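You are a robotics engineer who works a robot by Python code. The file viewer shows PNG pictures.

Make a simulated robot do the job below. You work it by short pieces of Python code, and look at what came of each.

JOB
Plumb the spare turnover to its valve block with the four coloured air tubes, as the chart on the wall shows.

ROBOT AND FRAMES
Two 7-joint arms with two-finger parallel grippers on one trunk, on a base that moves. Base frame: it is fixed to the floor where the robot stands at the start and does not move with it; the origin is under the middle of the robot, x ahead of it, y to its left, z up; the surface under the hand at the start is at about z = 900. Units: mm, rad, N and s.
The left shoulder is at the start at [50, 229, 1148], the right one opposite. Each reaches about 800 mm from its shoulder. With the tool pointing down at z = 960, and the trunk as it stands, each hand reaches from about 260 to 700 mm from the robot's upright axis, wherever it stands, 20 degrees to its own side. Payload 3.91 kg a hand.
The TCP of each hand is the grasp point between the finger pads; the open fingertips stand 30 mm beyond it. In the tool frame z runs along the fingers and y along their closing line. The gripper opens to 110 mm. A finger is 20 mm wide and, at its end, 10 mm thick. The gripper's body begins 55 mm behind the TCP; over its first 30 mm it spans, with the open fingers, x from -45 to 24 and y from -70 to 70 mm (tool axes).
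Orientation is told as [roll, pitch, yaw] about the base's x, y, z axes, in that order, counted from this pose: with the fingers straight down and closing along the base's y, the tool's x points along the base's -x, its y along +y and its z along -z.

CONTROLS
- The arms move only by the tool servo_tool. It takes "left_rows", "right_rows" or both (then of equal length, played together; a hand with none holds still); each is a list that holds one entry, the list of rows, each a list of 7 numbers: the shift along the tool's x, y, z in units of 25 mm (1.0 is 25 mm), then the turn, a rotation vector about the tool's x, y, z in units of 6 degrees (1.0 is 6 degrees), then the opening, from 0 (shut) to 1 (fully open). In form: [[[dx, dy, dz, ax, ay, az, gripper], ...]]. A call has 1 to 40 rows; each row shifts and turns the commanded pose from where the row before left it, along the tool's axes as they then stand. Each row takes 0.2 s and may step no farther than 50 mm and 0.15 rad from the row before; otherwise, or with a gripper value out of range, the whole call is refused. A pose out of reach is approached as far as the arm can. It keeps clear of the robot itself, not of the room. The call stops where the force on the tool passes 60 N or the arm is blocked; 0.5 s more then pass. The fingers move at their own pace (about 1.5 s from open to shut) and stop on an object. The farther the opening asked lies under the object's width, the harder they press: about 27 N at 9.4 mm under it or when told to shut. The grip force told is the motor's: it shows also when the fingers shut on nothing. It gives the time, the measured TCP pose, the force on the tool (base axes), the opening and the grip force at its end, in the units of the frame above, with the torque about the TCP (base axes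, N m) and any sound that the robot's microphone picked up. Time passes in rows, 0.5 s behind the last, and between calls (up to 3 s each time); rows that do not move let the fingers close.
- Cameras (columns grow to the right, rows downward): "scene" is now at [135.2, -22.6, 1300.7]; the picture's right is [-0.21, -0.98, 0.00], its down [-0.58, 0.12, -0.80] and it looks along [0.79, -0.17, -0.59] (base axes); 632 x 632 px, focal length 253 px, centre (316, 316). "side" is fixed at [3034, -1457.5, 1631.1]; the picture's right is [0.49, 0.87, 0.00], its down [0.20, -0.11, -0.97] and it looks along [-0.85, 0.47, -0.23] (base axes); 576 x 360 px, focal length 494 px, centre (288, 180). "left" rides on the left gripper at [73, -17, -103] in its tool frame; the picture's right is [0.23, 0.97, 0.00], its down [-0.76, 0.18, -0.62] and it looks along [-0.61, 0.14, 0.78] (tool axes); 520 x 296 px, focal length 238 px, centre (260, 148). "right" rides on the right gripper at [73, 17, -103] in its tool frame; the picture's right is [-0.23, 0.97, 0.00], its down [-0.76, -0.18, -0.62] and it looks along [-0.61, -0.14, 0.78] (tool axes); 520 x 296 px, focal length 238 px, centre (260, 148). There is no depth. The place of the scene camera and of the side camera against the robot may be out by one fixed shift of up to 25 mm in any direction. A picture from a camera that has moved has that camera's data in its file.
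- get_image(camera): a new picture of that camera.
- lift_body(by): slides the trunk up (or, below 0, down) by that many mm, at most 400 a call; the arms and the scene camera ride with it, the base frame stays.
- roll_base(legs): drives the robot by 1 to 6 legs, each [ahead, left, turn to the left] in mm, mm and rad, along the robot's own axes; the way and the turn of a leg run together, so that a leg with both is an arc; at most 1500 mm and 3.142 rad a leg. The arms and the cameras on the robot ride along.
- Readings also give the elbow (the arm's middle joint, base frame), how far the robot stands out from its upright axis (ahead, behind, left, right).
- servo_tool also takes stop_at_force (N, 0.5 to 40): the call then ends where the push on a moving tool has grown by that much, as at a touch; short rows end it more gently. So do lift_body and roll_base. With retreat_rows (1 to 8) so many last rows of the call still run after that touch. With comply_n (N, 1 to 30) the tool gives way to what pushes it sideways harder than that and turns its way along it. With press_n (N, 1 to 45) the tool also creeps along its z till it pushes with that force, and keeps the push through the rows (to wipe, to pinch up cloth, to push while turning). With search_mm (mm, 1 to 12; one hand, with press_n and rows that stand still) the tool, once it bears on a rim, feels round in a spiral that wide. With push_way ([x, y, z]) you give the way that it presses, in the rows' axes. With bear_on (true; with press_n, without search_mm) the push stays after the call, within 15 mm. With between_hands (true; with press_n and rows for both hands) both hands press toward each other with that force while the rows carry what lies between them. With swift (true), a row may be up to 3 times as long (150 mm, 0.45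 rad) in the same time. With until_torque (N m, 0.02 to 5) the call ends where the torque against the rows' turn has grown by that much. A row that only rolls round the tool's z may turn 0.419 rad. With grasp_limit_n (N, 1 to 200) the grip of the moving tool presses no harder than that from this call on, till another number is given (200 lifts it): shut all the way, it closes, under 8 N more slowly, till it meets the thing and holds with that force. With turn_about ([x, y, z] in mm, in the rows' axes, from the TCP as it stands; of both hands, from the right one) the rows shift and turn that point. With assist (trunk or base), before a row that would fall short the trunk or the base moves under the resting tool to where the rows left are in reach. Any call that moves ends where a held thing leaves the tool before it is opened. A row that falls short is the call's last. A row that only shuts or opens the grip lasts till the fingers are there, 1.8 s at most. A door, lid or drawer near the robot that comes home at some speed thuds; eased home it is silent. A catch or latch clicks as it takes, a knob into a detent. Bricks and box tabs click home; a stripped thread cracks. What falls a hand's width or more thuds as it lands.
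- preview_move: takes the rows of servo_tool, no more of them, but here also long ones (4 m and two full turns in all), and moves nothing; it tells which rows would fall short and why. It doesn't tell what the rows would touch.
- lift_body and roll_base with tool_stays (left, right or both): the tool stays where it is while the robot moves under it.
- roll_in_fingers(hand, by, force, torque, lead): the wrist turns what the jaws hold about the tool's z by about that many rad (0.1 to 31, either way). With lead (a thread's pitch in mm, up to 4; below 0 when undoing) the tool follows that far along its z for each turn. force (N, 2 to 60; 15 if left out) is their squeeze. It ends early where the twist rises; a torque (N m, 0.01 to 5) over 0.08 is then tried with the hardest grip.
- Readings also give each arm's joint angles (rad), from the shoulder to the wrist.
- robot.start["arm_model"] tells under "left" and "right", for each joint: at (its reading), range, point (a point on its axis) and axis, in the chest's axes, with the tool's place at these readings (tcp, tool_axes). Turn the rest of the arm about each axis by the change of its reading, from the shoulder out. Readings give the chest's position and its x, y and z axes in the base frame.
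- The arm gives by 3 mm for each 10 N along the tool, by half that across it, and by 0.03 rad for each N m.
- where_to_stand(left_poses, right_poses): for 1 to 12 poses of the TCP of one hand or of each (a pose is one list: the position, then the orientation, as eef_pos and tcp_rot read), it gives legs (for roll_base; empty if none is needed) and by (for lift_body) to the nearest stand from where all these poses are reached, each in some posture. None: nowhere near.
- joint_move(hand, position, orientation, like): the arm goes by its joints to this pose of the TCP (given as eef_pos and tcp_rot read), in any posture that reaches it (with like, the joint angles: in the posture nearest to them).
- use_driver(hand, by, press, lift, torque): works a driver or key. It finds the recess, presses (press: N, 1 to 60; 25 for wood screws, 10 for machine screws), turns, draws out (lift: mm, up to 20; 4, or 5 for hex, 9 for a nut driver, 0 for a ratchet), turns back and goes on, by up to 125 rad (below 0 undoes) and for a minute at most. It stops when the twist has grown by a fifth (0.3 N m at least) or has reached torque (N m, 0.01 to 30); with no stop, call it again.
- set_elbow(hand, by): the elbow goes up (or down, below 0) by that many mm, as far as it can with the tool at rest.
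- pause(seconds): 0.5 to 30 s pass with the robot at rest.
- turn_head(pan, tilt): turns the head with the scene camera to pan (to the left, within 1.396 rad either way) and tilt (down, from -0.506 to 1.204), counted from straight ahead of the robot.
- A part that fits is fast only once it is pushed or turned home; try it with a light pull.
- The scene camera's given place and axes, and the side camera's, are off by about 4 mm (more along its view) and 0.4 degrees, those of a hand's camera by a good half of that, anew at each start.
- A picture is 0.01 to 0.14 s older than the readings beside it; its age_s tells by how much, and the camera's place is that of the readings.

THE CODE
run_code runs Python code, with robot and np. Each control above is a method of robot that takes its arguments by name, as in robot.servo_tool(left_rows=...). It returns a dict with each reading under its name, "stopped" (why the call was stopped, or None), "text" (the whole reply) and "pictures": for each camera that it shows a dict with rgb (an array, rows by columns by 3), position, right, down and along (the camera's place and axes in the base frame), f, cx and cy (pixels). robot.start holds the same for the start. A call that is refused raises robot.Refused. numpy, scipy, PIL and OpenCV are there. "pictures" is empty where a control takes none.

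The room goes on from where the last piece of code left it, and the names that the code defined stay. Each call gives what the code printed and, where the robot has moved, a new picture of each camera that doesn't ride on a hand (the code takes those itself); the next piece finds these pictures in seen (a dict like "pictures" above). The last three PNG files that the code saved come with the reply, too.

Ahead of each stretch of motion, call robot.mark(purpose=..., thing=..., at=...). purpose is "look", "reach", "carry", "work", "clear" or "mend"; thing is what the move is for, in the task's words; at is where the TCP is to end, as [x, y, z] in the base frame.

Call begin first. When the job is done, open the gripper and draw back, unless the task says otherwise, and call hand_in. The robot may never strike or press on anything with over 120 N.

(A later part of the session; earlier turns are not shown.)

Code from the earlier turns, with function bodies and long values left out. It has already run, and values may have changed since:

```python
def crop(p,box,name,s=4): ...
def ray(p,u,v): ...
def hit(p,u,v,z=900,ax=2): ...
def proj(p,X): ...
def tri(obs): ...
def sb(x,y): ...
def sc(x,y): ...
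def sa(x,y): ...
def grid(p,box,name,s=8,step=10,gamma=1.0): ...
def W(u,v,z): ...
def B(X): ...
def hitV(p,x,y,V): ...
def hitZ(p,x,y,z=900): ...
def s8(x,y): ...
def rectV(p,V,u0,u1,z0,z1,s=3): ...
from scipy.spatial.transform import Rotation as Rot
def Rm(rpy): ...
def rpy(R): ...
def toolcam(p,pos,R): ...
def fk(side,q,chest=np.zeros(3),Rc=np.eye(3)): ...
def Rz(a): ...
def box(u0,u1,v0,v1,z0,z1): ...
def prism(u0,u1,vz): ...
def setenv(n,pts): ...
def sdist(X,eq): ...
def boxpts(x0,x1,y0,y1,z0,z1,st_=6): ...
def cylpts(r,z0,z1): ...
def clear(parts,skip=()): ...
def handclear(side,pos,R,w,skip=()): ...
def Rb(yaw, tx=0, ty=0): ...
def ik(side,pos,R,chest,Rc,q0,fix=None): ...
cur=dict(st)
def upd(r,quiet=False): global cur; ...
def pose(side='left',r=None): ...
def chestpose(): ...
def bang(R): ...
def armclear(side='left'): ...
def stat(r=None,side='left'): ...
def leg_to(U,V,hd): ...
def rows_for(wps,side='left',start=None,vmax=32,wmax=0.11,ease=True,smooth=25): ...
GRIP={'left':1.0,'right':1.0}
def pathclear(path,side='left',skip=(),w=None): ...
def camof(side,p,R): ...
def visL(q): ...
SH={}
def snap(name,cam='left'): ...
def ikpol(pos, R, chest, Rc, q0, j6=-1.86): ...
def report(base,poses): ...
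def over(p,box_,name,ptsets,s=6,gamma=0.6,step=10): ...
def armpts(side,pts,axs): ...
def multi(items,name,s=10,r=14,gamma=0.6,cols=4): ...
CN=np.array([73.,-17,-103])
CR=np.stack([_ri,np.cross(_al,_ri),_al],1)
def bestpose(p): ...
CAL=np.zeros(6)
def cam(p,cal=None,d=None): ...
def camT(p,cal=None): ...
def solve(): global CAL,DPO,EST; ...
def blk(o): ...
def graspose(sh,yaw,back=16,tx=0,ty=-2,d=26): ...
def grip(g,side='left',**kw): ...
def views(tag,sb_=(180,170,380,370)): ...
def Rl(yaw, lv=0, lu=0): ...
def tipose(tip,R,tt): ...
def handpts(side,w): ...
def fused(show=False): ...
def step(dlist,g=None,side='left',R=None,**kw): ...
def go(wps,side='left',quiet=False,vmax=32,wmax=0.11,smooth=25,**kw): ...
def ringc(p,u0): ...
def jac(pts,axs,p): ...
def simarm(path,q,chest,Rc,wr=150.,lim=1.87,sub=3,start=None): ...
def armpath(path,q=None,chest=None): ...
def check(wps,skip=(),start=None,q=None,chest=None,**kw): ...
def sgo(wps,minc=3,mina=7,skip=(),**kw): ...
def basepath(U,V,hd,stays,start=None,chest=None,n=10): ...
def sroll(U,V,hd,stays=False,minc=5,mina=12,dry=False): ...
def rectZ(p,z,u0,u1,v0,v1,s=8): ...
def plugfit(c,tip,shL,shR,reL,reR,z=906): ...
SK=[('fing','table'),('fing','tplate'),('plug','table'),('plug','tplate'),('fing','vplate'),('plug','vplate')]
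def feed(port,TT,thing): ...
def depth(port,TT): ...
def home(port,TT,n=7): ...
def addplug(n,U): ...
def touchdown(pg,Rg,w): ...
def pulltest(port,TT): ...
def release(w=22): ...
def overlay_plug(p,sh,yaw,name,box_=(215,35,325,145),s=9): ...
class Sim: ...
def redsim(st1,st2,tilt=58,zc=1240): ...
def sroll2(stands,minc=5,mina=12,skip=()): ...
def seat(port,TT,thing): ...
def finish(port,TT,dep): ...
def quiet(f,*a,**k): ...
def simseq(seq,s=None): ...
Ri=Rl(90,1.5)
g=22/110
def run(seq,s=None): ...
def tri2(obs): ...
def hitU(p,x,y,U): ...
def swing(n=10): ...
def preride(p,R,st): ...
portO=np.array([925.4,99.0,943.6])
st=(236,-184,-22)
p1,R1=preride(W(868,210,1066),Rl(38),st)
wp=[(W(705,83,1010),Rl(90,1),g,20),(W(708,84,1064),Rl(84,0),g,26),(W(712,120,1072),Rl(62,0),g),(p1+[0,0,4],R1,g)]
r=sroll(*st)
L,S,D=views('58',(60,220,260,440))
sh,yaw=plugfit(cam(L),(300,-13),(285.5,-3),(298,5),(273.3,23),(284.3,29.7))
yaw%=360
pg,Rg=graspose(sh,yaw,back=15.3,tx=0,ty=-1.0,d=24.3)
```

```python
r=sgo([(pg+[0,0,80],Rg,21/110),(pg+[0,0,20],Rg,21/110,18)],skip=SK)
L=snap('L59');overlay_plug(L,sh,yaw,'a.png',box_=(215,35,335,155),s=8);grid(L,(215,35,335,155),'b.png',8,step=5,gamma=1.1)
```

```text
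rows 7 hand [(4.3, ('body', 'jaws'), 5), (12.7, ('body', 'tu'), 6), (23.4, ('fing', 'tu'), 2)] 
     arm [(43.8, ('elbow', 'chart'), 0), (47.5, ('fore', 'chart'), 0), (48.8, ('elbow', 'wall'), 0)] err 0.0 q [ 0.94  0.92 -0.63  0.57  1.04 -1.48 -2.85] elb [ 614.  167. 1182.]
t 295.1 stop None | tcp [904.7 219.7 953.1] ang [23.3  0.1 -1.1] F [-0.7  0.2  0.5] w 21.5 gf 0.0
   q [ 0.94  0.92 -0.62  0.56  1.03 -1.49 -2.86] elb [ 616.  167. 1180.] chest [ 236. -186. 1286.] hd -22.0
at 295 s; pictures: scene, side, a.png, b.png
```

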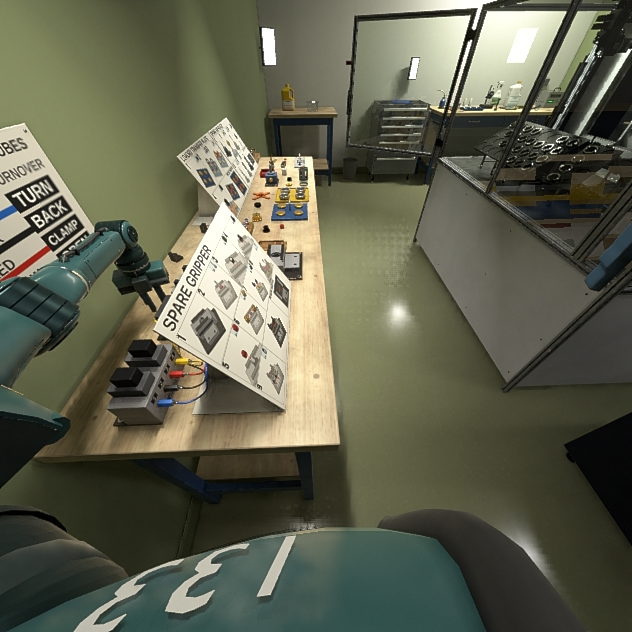

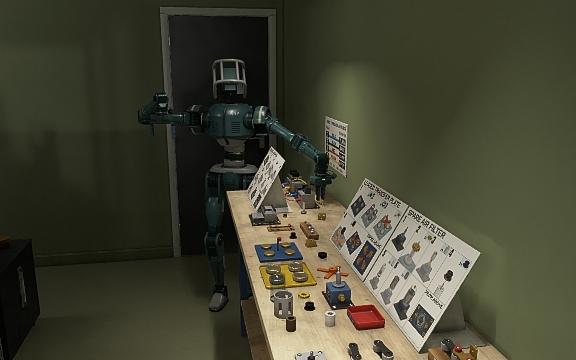

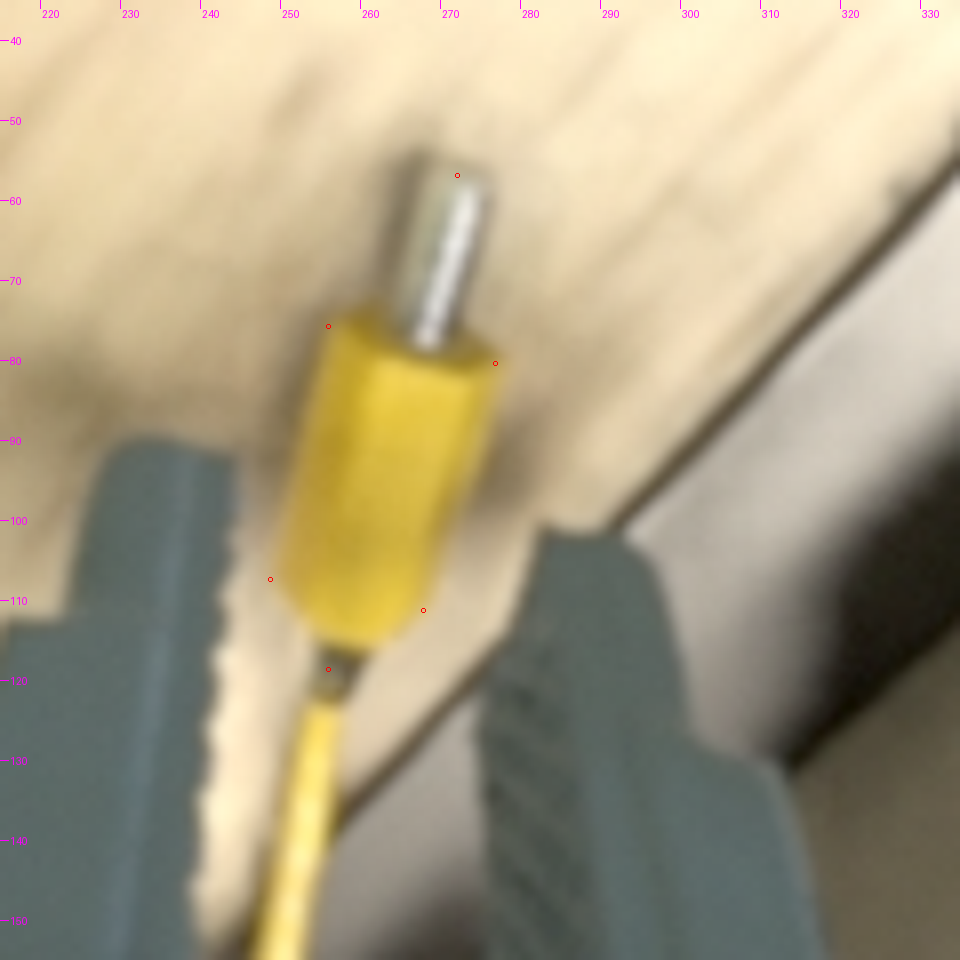

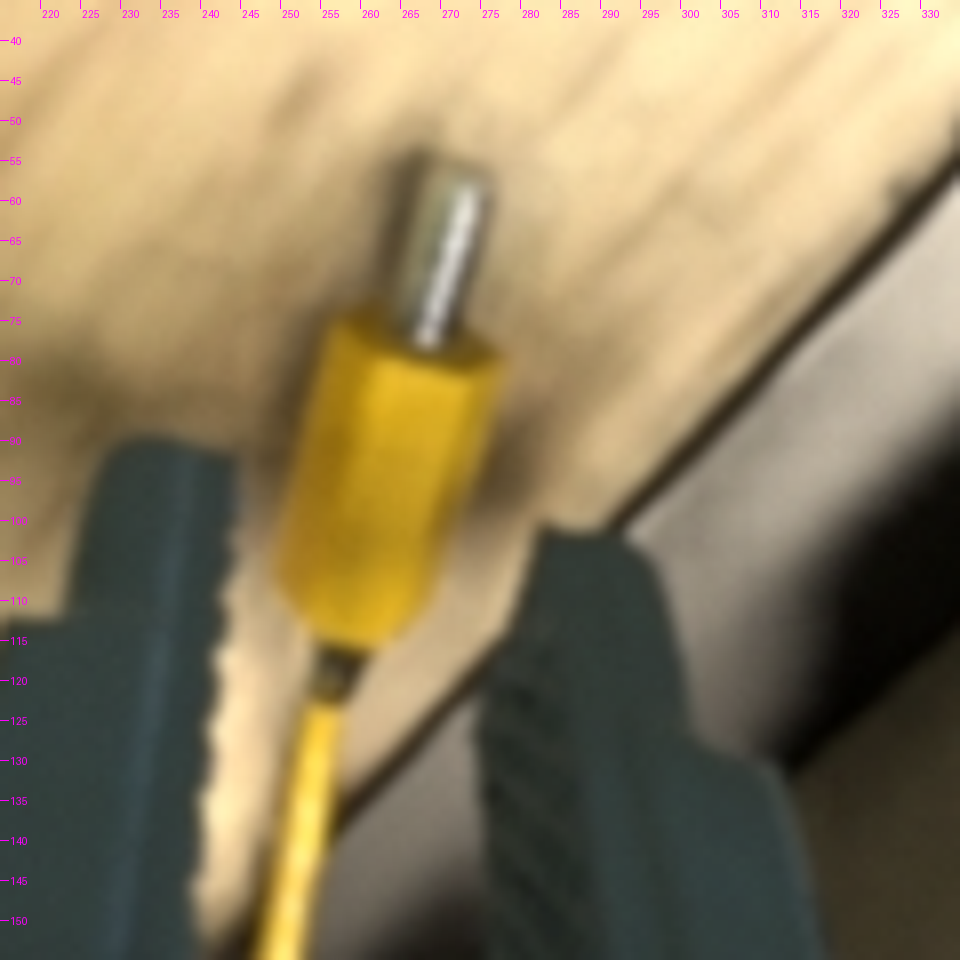

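```python
sh,yaw=plugfit(cam(L),(272.5,56),(256.3,75.2),(278,79.3),(249,106.5),(268.5,110.5));yaw%=360
print('plate',hitZ(cam(L),335,57,906),hitZ(cam(L),293,101.5,906),hitZ(cam(L),257,139,906))
pg,Rg=graspose(sh,yaw,back=15.0,tx=0,ty=-1.0,d=24.3);print(B(pg),yaw)
n=W(-np.sin(np.radians(yaw)),np.cos(np.radians(yaw)),0)
t,R=fused(True)
wn=[(pg+n*1.5+[0,0,9],Rg,21.5/110,5),(pg+n*11+[0,0,8.3],Rg,21.5/110,2.5)]
check(wn+[(pg+n*8,Rg,21.5/110)],[('fing','table')]);
print(handclear('left',pg+n*8,Rg,21.5,[('fing','table')])[:4])
```

```text
sh [918.14 224.16 906.  ] len 23.9 stem 13.9 w 14.4 14.3 yaw 23.3 23.0
plate [953.21 198.62 906.  ] [914.87 198.98 906.  ] [873.22 199.76 906.  ]
[904.75 218.4  930.3 ] 23.27283621852888
read [904.68 219.67 953.1 ] cam [904.32 219.38 952.4 ] fk [904.33 218.59 952.28]
rows 9 hand [(3.0, ('fing', 'tplate'), 8), (4.4, ('body', 'tu2'), 8), (5.7, ('body', 'jaws'), 0)] 
     arm [(53.0, ('upper', 'sign'), 8), (54.7, ('wrist', 'chart'), 7), (59.7, ('wrist', 'wall'), 7)] err 0.0 q [ 0.94  0.89 -0.63  0.46  1.03 -1.43 -2.92] elb [ 618.  158. 1178.]
[(3.0, 'fing', 'tplate'), (4.4, 'body', 'tu2'), (11.8, 'body', 'jaws'), (13.0, 'body', 'tu')]
at 295 s; pictures: none, as the robot has not moved
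```

```python
robot.mark(purpose='reach',thing='free end of the yellow air tube',at=list(map(float,pg+n*8)))
r=go(wn,smooth=0,stop_at_force=4)
L=snap('L60');grid(L,(215,45,335,165),'b.png',8,step=5,gamma=1.0);print(B(fused(True)[0]))
```

```text
t 296.9 stop None | tcp [900.  226.9 938.2] ang [23.3  0.1 -1.1] F [ 0.3  0.5 -1.1] w 21.5 gf 0.1
   q [ 0.92  0.91 -0.62  0.52  1.03 -1.45 -2.89] elb [ 614.  164. 1176.] chest [ 236. -186. 1286.] hd -22.0
read [899.98 226.86 938.2 ] cam [901.52 227.24 938.1 ] fk [900.28 225.96 938.27]
[900.52 226.75 938.19]
at 297 s; pictures: scene, side, b.png
```

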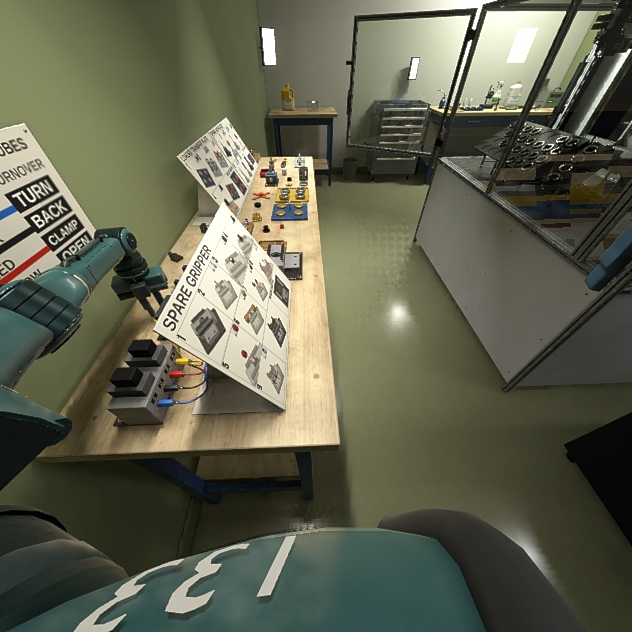

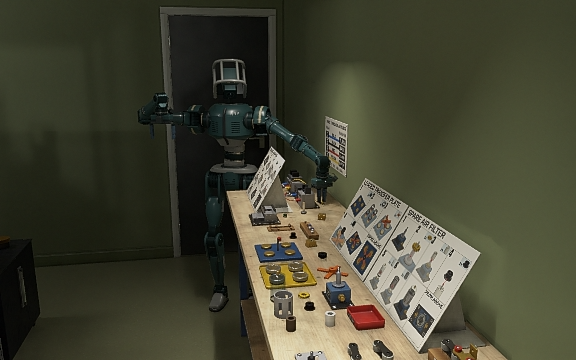

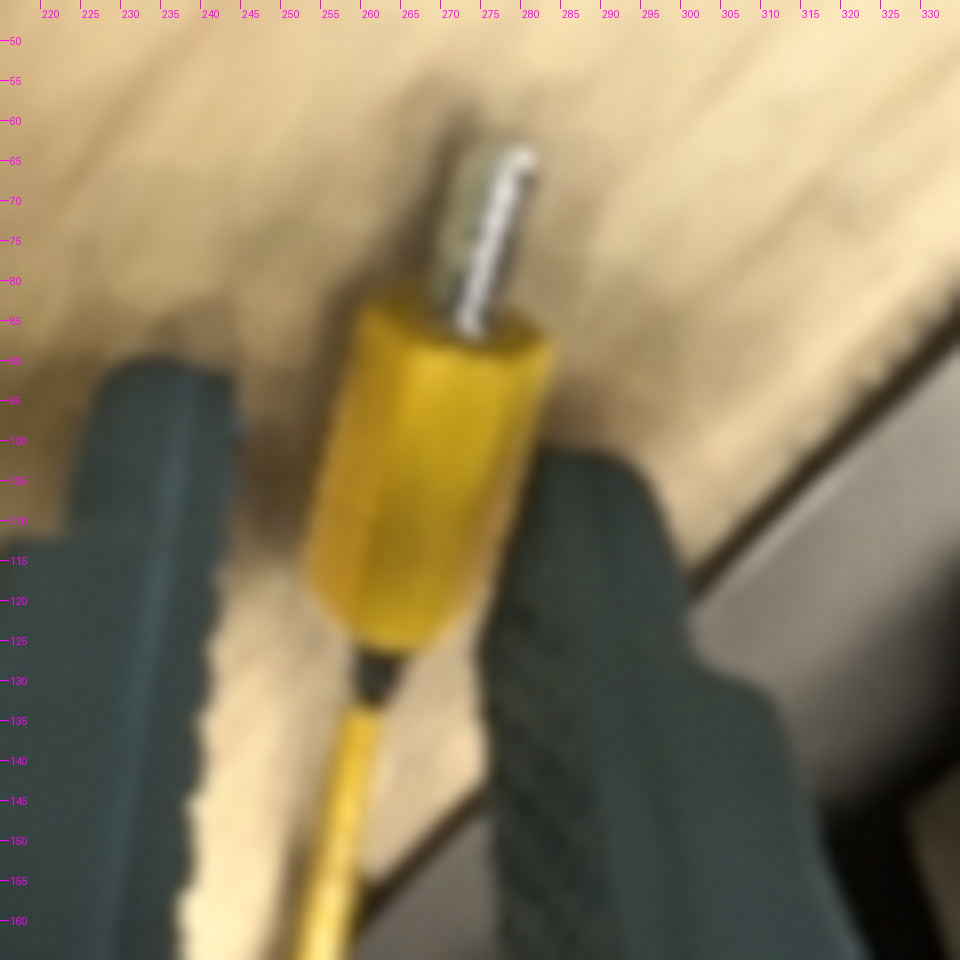

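```python
sh,yaw=plugfit(cam(L),(278.5,63),(260.3,83.3),(284.3,87.5),(252.8,117),(273.5,121.5));yaw%=360
print('plate',hitZ(cam(L),335,87,906),hitZ(cam(L),302,120.5,906),hitZ(cam(L),261,161,906))
pg,Rg=graspose(sh,yaw,back=15.0,tx=0,ty=-1.0,d=24.3);print(B(pg),yaw)
n=W(-np.sin(np.radians(yaw)),np.cos(np.radians(yaw)),0)
t,R=fused();print('offset now',(t-pg)@n)
for o_ in (1.5,2.2): print(o_,handclear('left',pg+n*o_,Rg,21.5,[('fing','table')])[:2])
```

```text
sh [916.82 230.1  906.  ] len 24.6 stem 13.8 w 14.7 14.2 yaw 24.0 24.1
plate [938.45 199.21 906.  ] [909.   198.75 906.  ] [863.18 198.72 906.  ]
[903.5  224.16 930.3 ] 24.037977201267836
offset now 3.5802912506362765
1.5 [(2.8, 'fing', 'tplate'), (4.4, 'body', 'tu2')]
2.2 [(3.4, 'fing', 'tplate'), (4.5, 'body', 'tu2')]
at 297 s; pictures: none, as the robot has not moved
```

```python
t,R=touchdown(pg+n*1.7,Rg,21.5)
a=W(np.cos(np.radians(yaw)),np.sin(np.radians(yaw)),0)
print('TT pred',R.T@(W(*sh)+14*a-t))
L=snap('L61');grid(L,(215,45,325,155),'b.png',9,step=5,gamma=0.9)
```

```text
t 298.6 stop stopped in row 5 (left hand): the force on the tool changed by as much as was asked; the commanded pose now lies on the row's line, as far along as the tool got | tcp [901.2 226.3 930.1] ang [24.1 -0.1 -0.5] F [-0.2  0.8  0. ] w 21.5 gf 0.1
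   q [ 0.93  0.89 -0.61  0.49  1.03 -1.43 -2.89] elb [ 616.  162. 1178.] chest [ 236. -186. 1286.] hd -22.0
t 299.5 stop None | tcp [902.  226.1 932. ] ang [24.1 -0.1 -0.5] F [ 1.2  0.3 -0.3] w 13.6 gf 26.5
   q [ 0.93  0.9  -0.61  0.5   1.03 -1.43 -2.89] elb [ 615.  166. 1179.] chest [ 236. -186. 1286.] hd -22.0
read [902.04 226.07 932.  ] cam [901.18 224.39 933.22] fk [901.67 224.75 932.16]
TT pred [30.07  1.72 26.09]
at 300 s; pictures: scene, side, b.png
```

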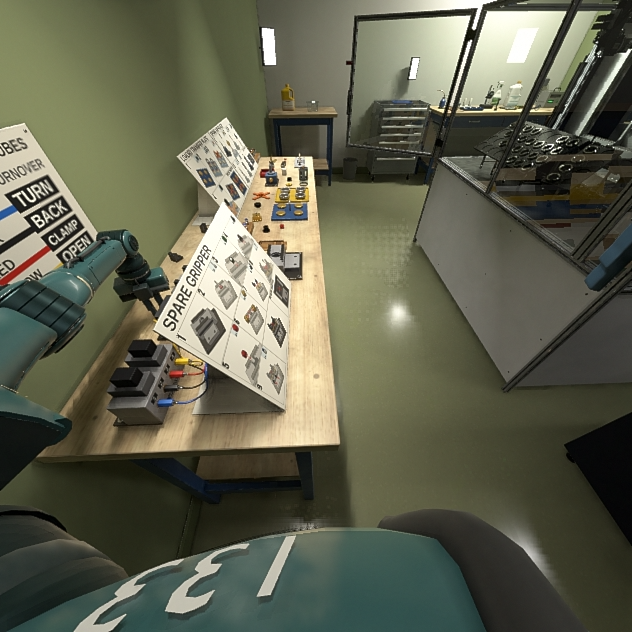

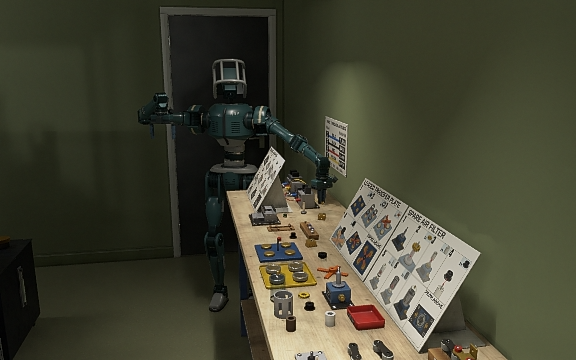

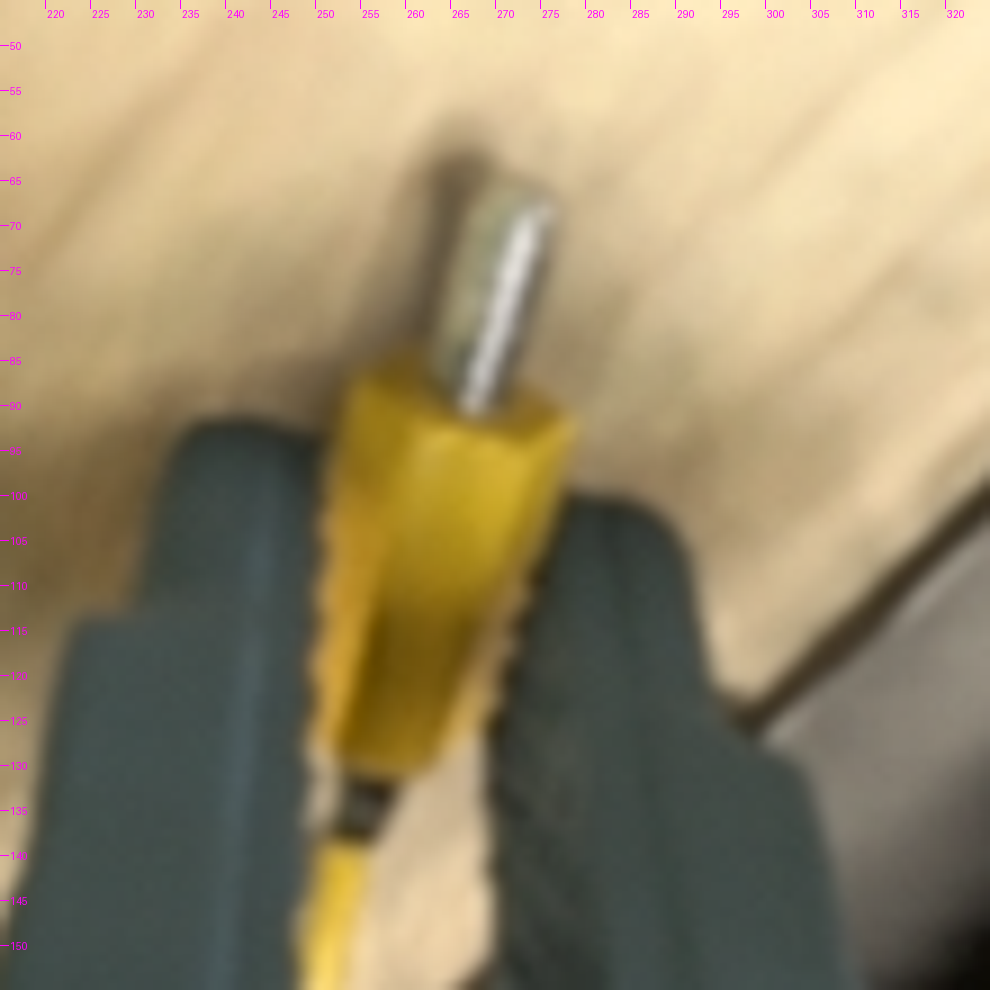

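```python
def toolray(x,y):
    A=CR@Rot.from_rotvec(CAL[3:]).as_matrix();o=CN+CAL[:3];d=A@np.array([(x-260)/237.5,(y-148)/237.5,1]);return o,d
for nm,(x,y) in dict(redB=(266,93.6),yelA=(265.8,93.5),now=(266.5,89.2)).items():
    o,d=toolray(x,y);print(nm,[np.round(o+d*(z-o[2])/d[2],1) for z in (24,25,26)])
import cv2
# height of the hand now against the picture before (table plane), by image alignment
from scipy.optimize import least_squares
from scipy.ndimage import map_coordinates,gaussian_filter
def align(pa,pb,mask):
    ca=cam(pa);ys,xs=np.nonzero(mask);ga=gaussian_filter(pa['rgb'].astype(float).mean(2),1);gb=gaussian_filter(pb['rgb'].astype(float).mean(2),1)
    ga=ga-gaussian_filter(ga,6);gb=gb-gaussian_filter(gb,6)
    Dd=ca['along'][None]+np.outer((xs-260)/237.5,ca['right'])+np.outer((ys-148)/237.5,ca['down']);X=ca['position']+Dd*((900-ca['position'][2])/Dd[:,2])[:,None]
    def res(d):
        c=cam(pb,d=np.r_[d[:3],0,0,d[3]]);Y=X-c['position'];z=Y@c['along'];u=260+237.5*(Y@c['right'])/z;v=148+237.5*(Y@c['down'])/z
        return map_coordinates(gb,[v,u],order=1,mode='nearest')-ga[ys,xs]
    best=min((least_squares(res,np.array([0,0,z0,0.]),x_scale=[1,1,1,0.01],diff_step=None,loss='soft_l1',f_scale=2) for z0 in(-2,0,2)),key=lambda s:s.cost)
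    return best.x,best.cost/len(xs),B(pa['best'][0]),B(pb['best'][0]+best.x[:3])
grid(SH['L61'],(0,0,520,296),'a.png',2,step=20);grid(SH['L60'],(0,0,520,296),'b.png',2,step=20)
m=np.zeros((296,520),bool);m[5:140,60:205]=True;m[5:50,205:350]=True
print(align(SH['L60'],SH['L61'],m))
print(align(SH['L61'],SH['L44'],m))
```

```text
redB [array([14.4,  0.1, 24. ]), array([13.9,  0.2, 25. ]), array([13.4,  0.4, 26. ])]
yelA [array([14.4, -0. , 24. ]), array([13.9,  0.1, 25. ]), array([13.5,  0.2, 26. ])]
now [array([17.1, -0.3, 24. ]), array([16.6, -0.2, 25. ]), array([16.2, -0. , 26. ])]
(array([ 0.68,  0.36, -0.34,  0.  ]), np.float64(1.0866393212068655), array([900.6 , 227.01, 938.16]), array([902.23, 225.96, 932.15]))
(array([ 9.32, -2.92,  7.63, -0.04]), np.float64(5.889960823766174), array([901.69, 225.4 , 932.49]), array([964.75, 225.08, 937.2 ]))
at 300 s; pictures: a.png, b.png
```

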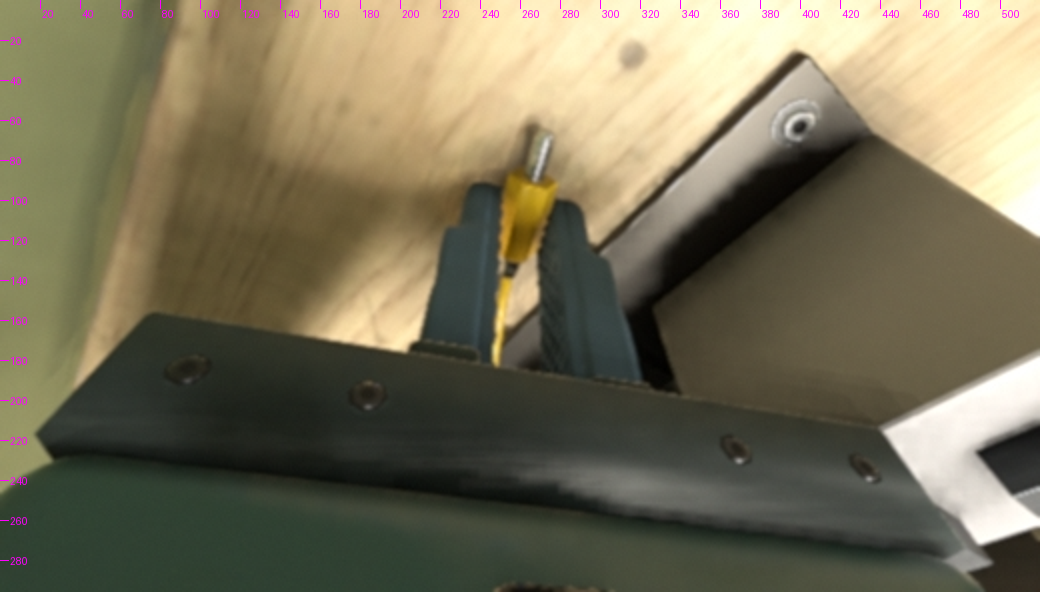

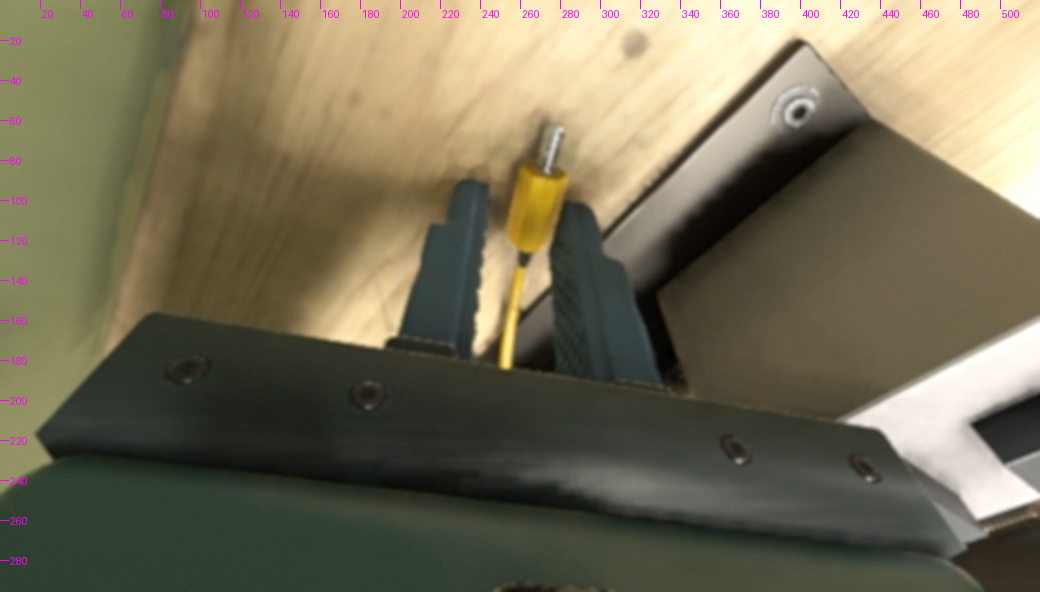

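```python
robot.mark(purpose='mend',thing='deeper grip on the yellow air tube',at=list(map(float,fused()[0]+[0,0,-2])))
r=grip(19/110)
aB=np.array([np.cos(np.radians(yaw)),np.sin(np.radians(yaw)),0])
r=step([tuple(aB*0.8+[0,0,-1.2]),tuple(aB*0.6+[0,0,-1.2]),(0,0,0)])
r=robot.servo_tool(left_rows=[[[0,0,0,0,0,0,0]]*3]);upd(r);GRIP['left']=0
t,R=fused(True)
L=snap('L62');grid(L,(215,45,325,155),'b.png',9,step=5,gamma=0.9)
print(align(SH['L60'],SH['L62'],m))
```

```text
t 300.1 stop None | tcp [902.1 226.1 932. ] ang [24.1 -0.1 -0.5] F [-0.2  0.7 -0.8] w 18.6 gf 0.0
   q [ 0.93  0.9  -0.61  0.5   1.03 -1.43 -2.89] elb [ 615.  166. 1179.] chest [ 236. -186. 1286.] hd -22.0
t 301.0 stop None | tcp [903.3 226.8 929.7] ang [24.1 -0.1 -0.6] F [-0.8  0.4 -1.1] w 18.6 gf 0.0
   q [ 0.94  0.89 -0.62  0.46  1.02 -1.42 -2.9 ] elb [ 617.  159. 1177.] chest [ 236. -186. 1286.] hd -22.0
t 301.9 stop None | tcp [903.3 226.8 929.7] ang [24.1 -0.1 -0.5] F [ 0.4  0.  -0.1] w 13.3 gf 27.0
   q [ 0.94  0.89 -0.62  0.47  1.02 -1.42 -2.9 ] elb [ 617.  159. 1177.] chest [ 236. -186. 1286.] hd -22.0
read [903.27 226.79 929.7 ] cam [902.87 225.83 930.05] fk [902.44 226.27 930.37]
(array([ 0.03,  0.37,  0.37, -0.  ]), np.float64(1.268804674672248), array([900.6 , 227.01, 938.16]), array([903.02, 226.77, 930.21]))
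at 302 s; pictures: scene, side, b.png
```

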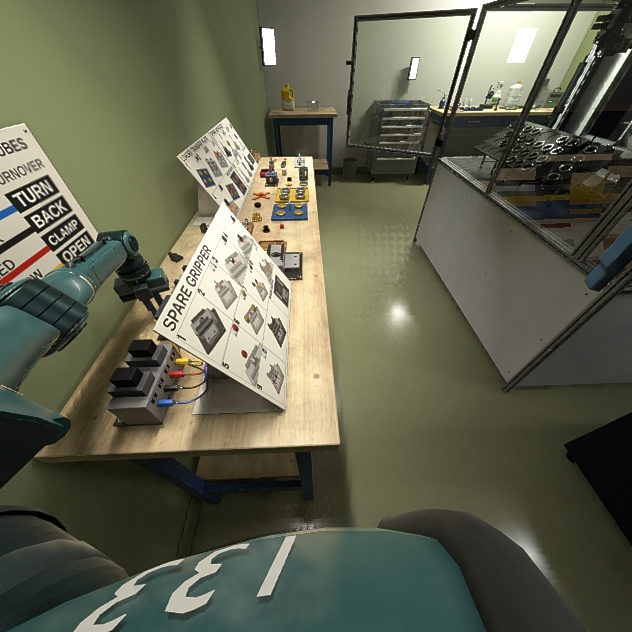

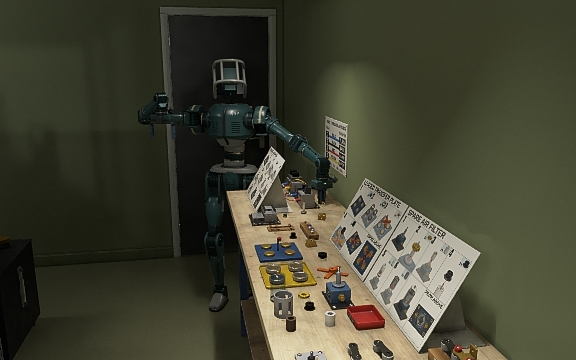

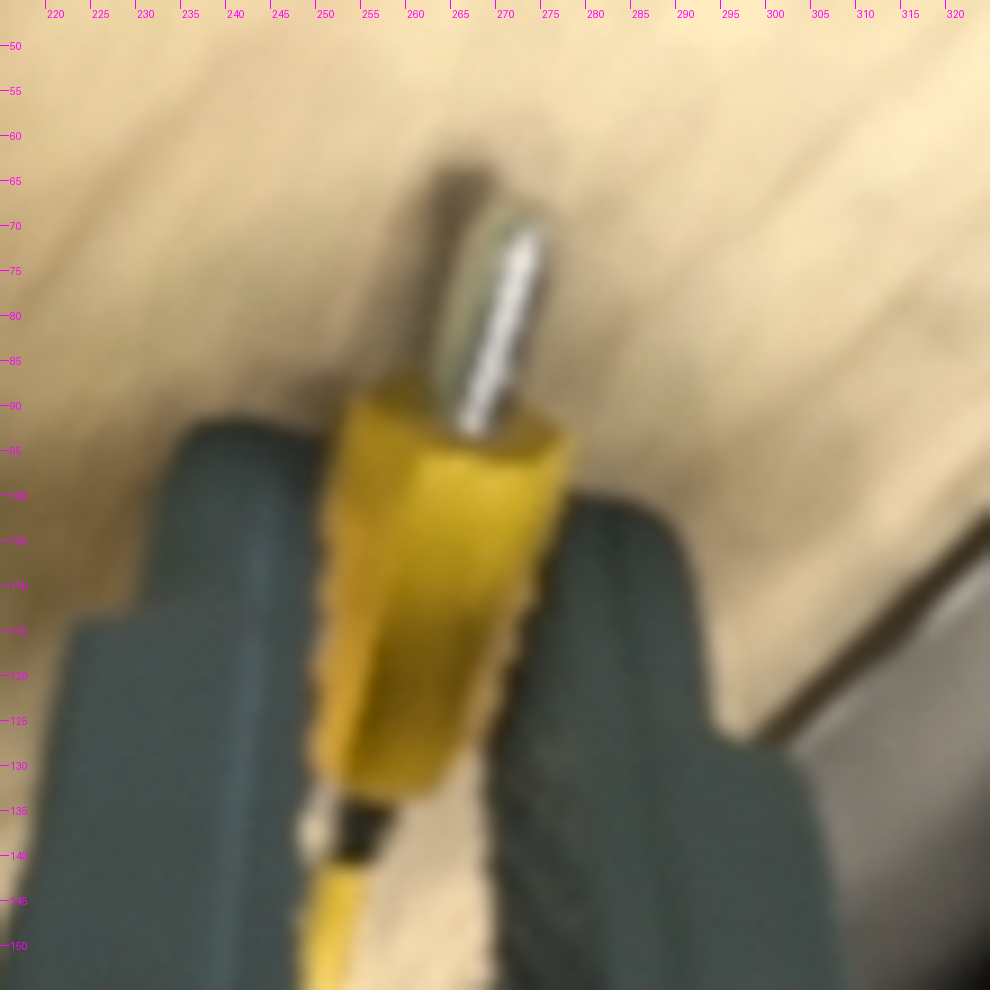

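```python
TT=np.array([30.0,-0.1,24.1]);preO=tipose(portO-[0,4.5,0],Ri,TT)
t,R=fused()
wpl=[(t+W(-1,0,12),R,0,6),(t+W(-8,-2,45),R,0,16),(W(868,214,1015),Rl(25),0,22),(W(842,196,1052),Rl(24),0,22),(W(824,135,1062),Rl(45),0,22),(W(832,70,1058),Rl(80,2.5),0,22),(W(890,66,1036),Rl(90,3),0,22)]
robot.mark(purpose='carry',thing='yellow air tube to the OPEN port',at=list(map(float,preO)))
r=sgo(wpl,skip=SK,mina=12)
L,S,D=views('63',(60,260,260,440))
```

```text
rows 22 hand [(6.2, ('body', 'tu2'), 0), (11.2, ('body', 'jaws'), 3), (12.0, ('body', 'sign'), 18)] 
     arm [(20.1, ('elbow', 'chart'), 9), (25.1, ('elbow', 'wall'), 9), (27.4, ('fore', 'chart'), 9)] err 0.0 q [ 0.88  0.91 -0.55  1.18  1.07 -1.77 -1.19] elb [ 609.  168. 1172.]
t 306.7 stop None | tcp [ 891.2   66.1 1037.1] ang [90.   0.3 -3. ] F [ 0.8  0.2 -0.3] w 13.3 gf 27.1
   q [ 0.87  0.89 -0.51  1.16  1.04 -1.79 -1.2 ] elb [ 610.  166. 1169.] chest [ 236. -186. 1286.] hd -22.0
at 307 s; pictures: scene, side, a.png, b.png, c.png
```

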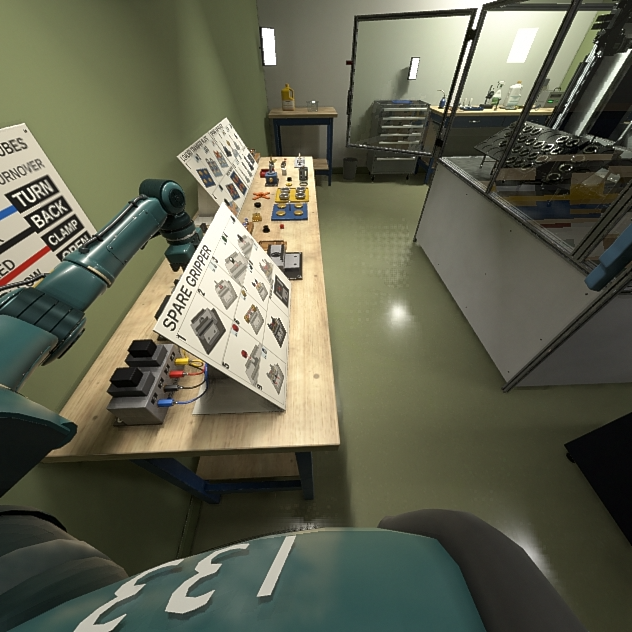

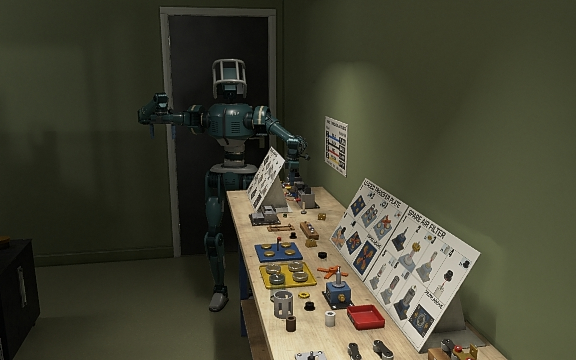

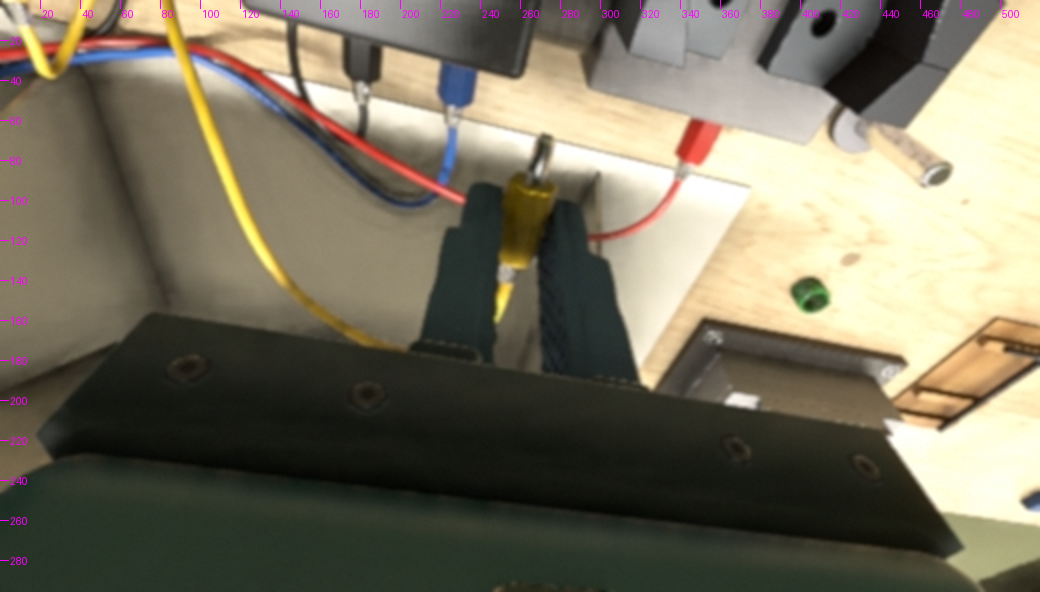

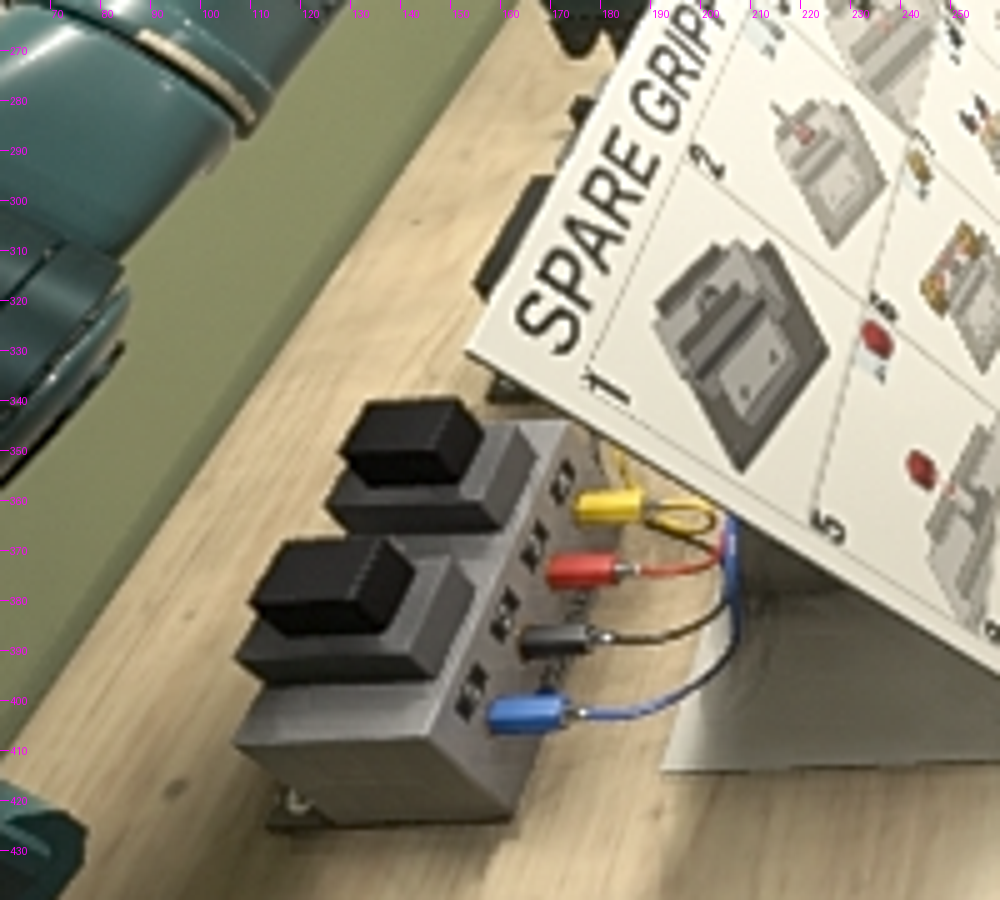

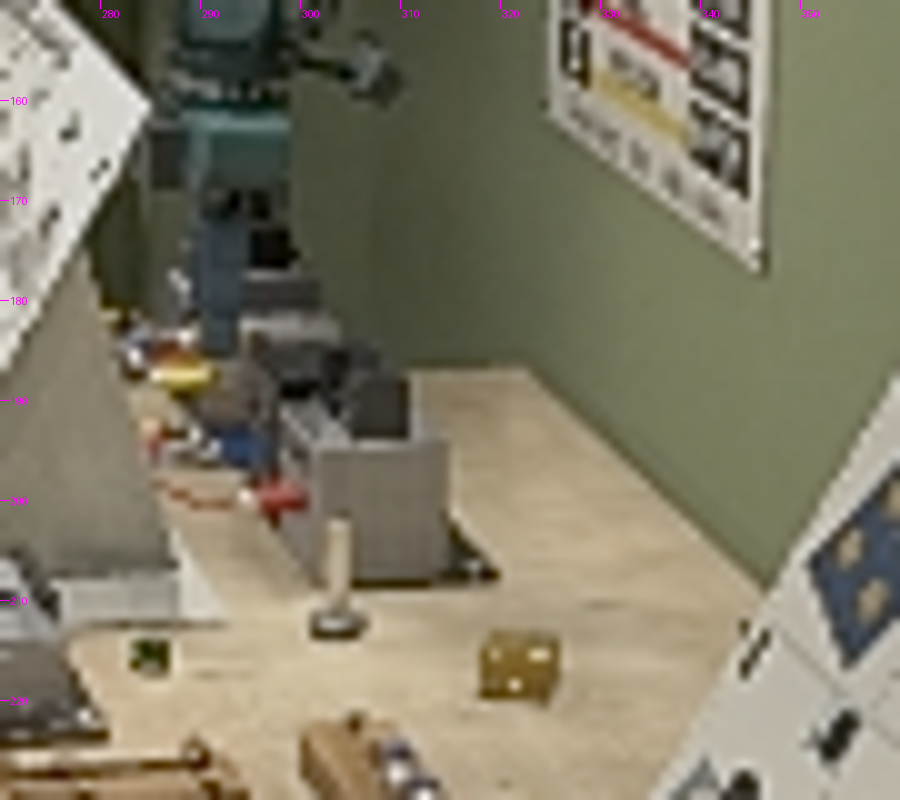

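```python
print(B(preO))
wp=[(W(918,65,1014),Rl(90,2.5),0,16),(W(925.4,65,996),Rl(90,2),0,12),(preO,Ri,0,8)]
r=sgo(wp,skip=SK,minc=2)
L=snap('L64');grid(L,(0,0,520,296),'a.png',2,step=20);grid(L,(215,45,325,155),'b.png',9,step=5,gamma=0.7)
t,R=fused(True);print(B(t+R@TT)-portO)
```

```text
[925.5   65.14 968.48]
rows 9 hand [(4.5, ('plug', 'tu2'), 7), (9.9, ('plug', 'tu'), 0), (11.3, ('fing', 'pCLAMP'), 6)] 
     arm [(13.1, ('wrist', 'sign'), 6), (24.4, ('fore', 'sign'), 5), (33.0, ('upper', 'sign'), 8)] err 0.0 q [ 0.94  0.75 -0.59  0.82  0.93 -1.6  -1.35] elb [ 629.  121. 1161.]
t 309.0 stop None | tcp [925.8  65.6 969.5] ang [90.2  0.1 -1.7] F [-0.3 -0.3  0.3] w 13.3 gf 27.1
   q [ 0.94  0.74 -0.59  0.82  0.92 -1.6  -1.35] elb [ 631.  118. 1160.] chest [ 236. -186. 1286.] hd -22.0
read [925.82  65.62 969.5 ] cam [924.89  66.4  969.09] fk [925.65  64.71 968.69]
[-0.15 -4.07  0.63]
at 309 s; pictures: scene, side, a.png, b.png
```

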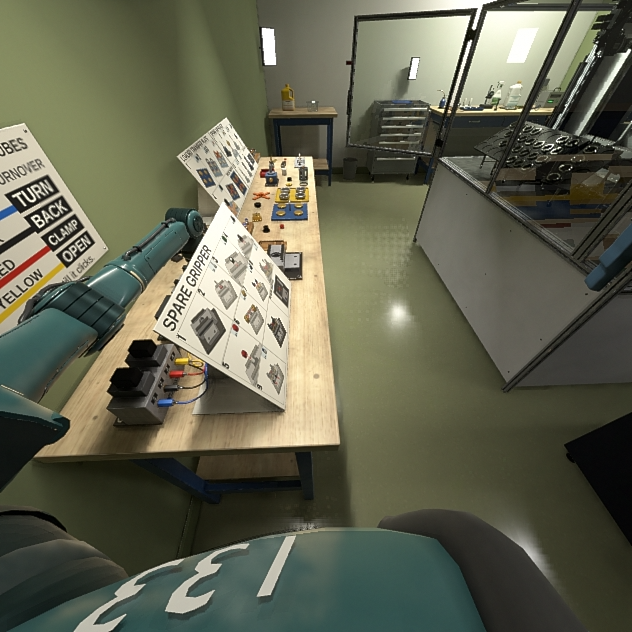

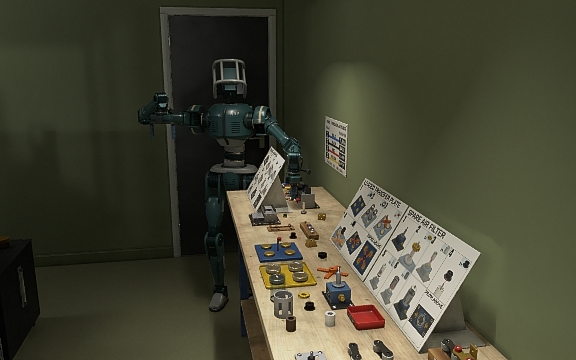

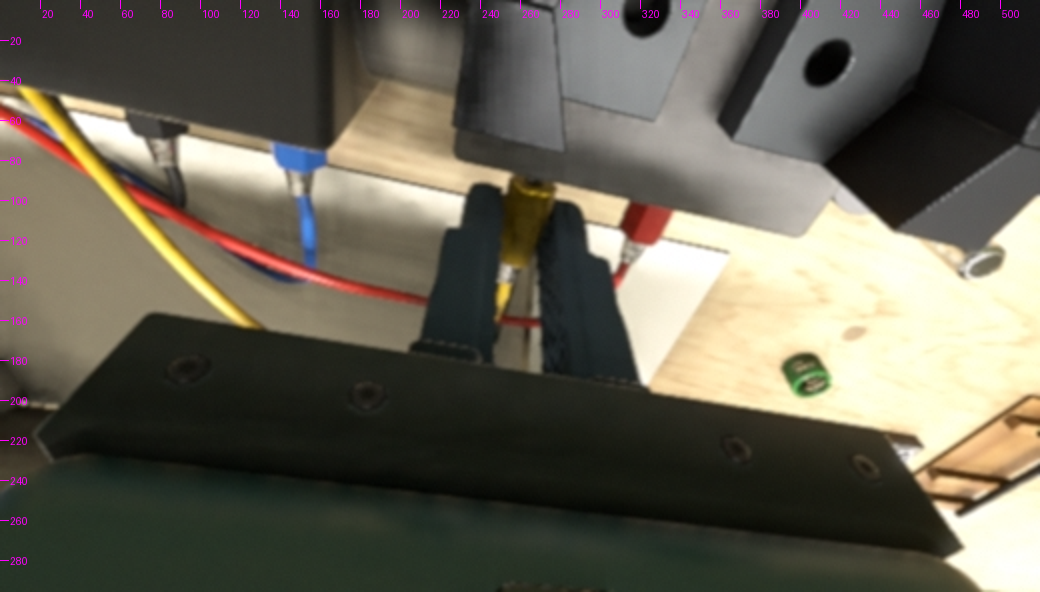

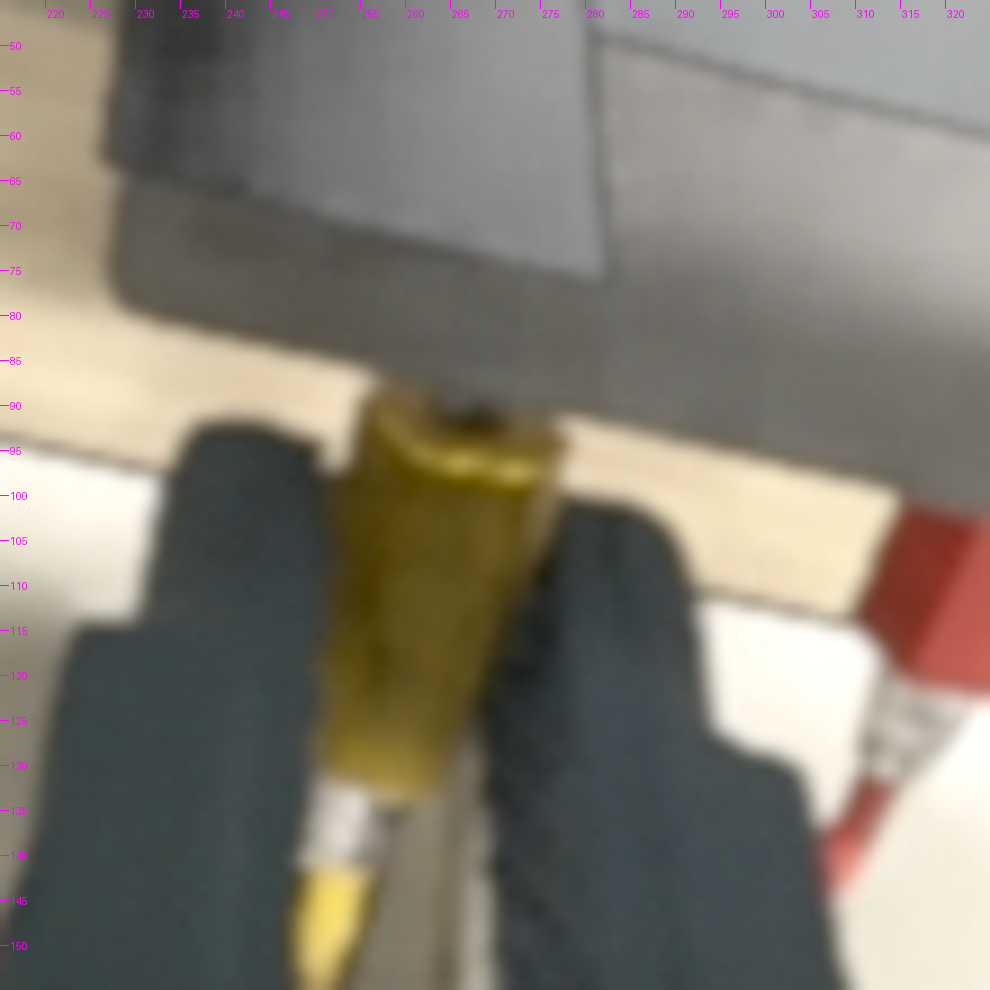

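```python
ok=seat(portO+[-0.3,0,0.2],TT,'yellow air tube into the OPEN port');print(ok, B(cur['left_torque']))
```

```text
read [925.82  65.62 969.5 ] cam [924.89  66.4  969.09] fk [925.65  64.71 968.69]
tip [925.25  94.93 944.23] err [-0.15  4.07 -0.43]
t 310.9 stop None | tcp [925.7  77.4 969.3] ang [90.2  0.2 -1.9] F [-1.6 -4.8  0.8] w 13.3 gf 27.3
   q [ 0.94  0.76 -0.58  0.81  0.93 -1.59 -1.38] elb [ 629.  125. 1165.] chest [ 236. -186. 1286.] hd -22.0
tip [924.9  106.52 943.93] depth 7.5
t 312.8 stop None | tcp [925.2  83.6 969.6] ang [90.   0.1 -2.6] F [ -4.1 -16.1  -0.2] w 13.3 gf 27.2
   q [ 0.94  0.77 -0.57  0.79  0.94 -1.59 -1.41] elb [ 628.  126. 1163.] chest [ 236. -186. 1285.] hd -22.0
   SOUND ['heard: snap']
   tip [924.95 113.   943.39] depth 14.0
t 314.1 stop None | tcp [925.5  82.4 968.2] ang [90.5 -0.  -1.1] F [1.4 5.7 0.8] w 13.3 gf 27.0
   q [ 0.94  0.76 -0.58  0.81  0.92 -1.6  -1.38] elb [ 629.  127. 1163.] chest [ 236. -184. 1285.] hd -22.0
   tip [924.74 111.93 943.41] depth 12.9
pull (np.float64(5.720504001708475), np.float64(12.931463176475532))
True [ 0.1   0.   -0.05]
at 314 s; pictures: scene, side
```

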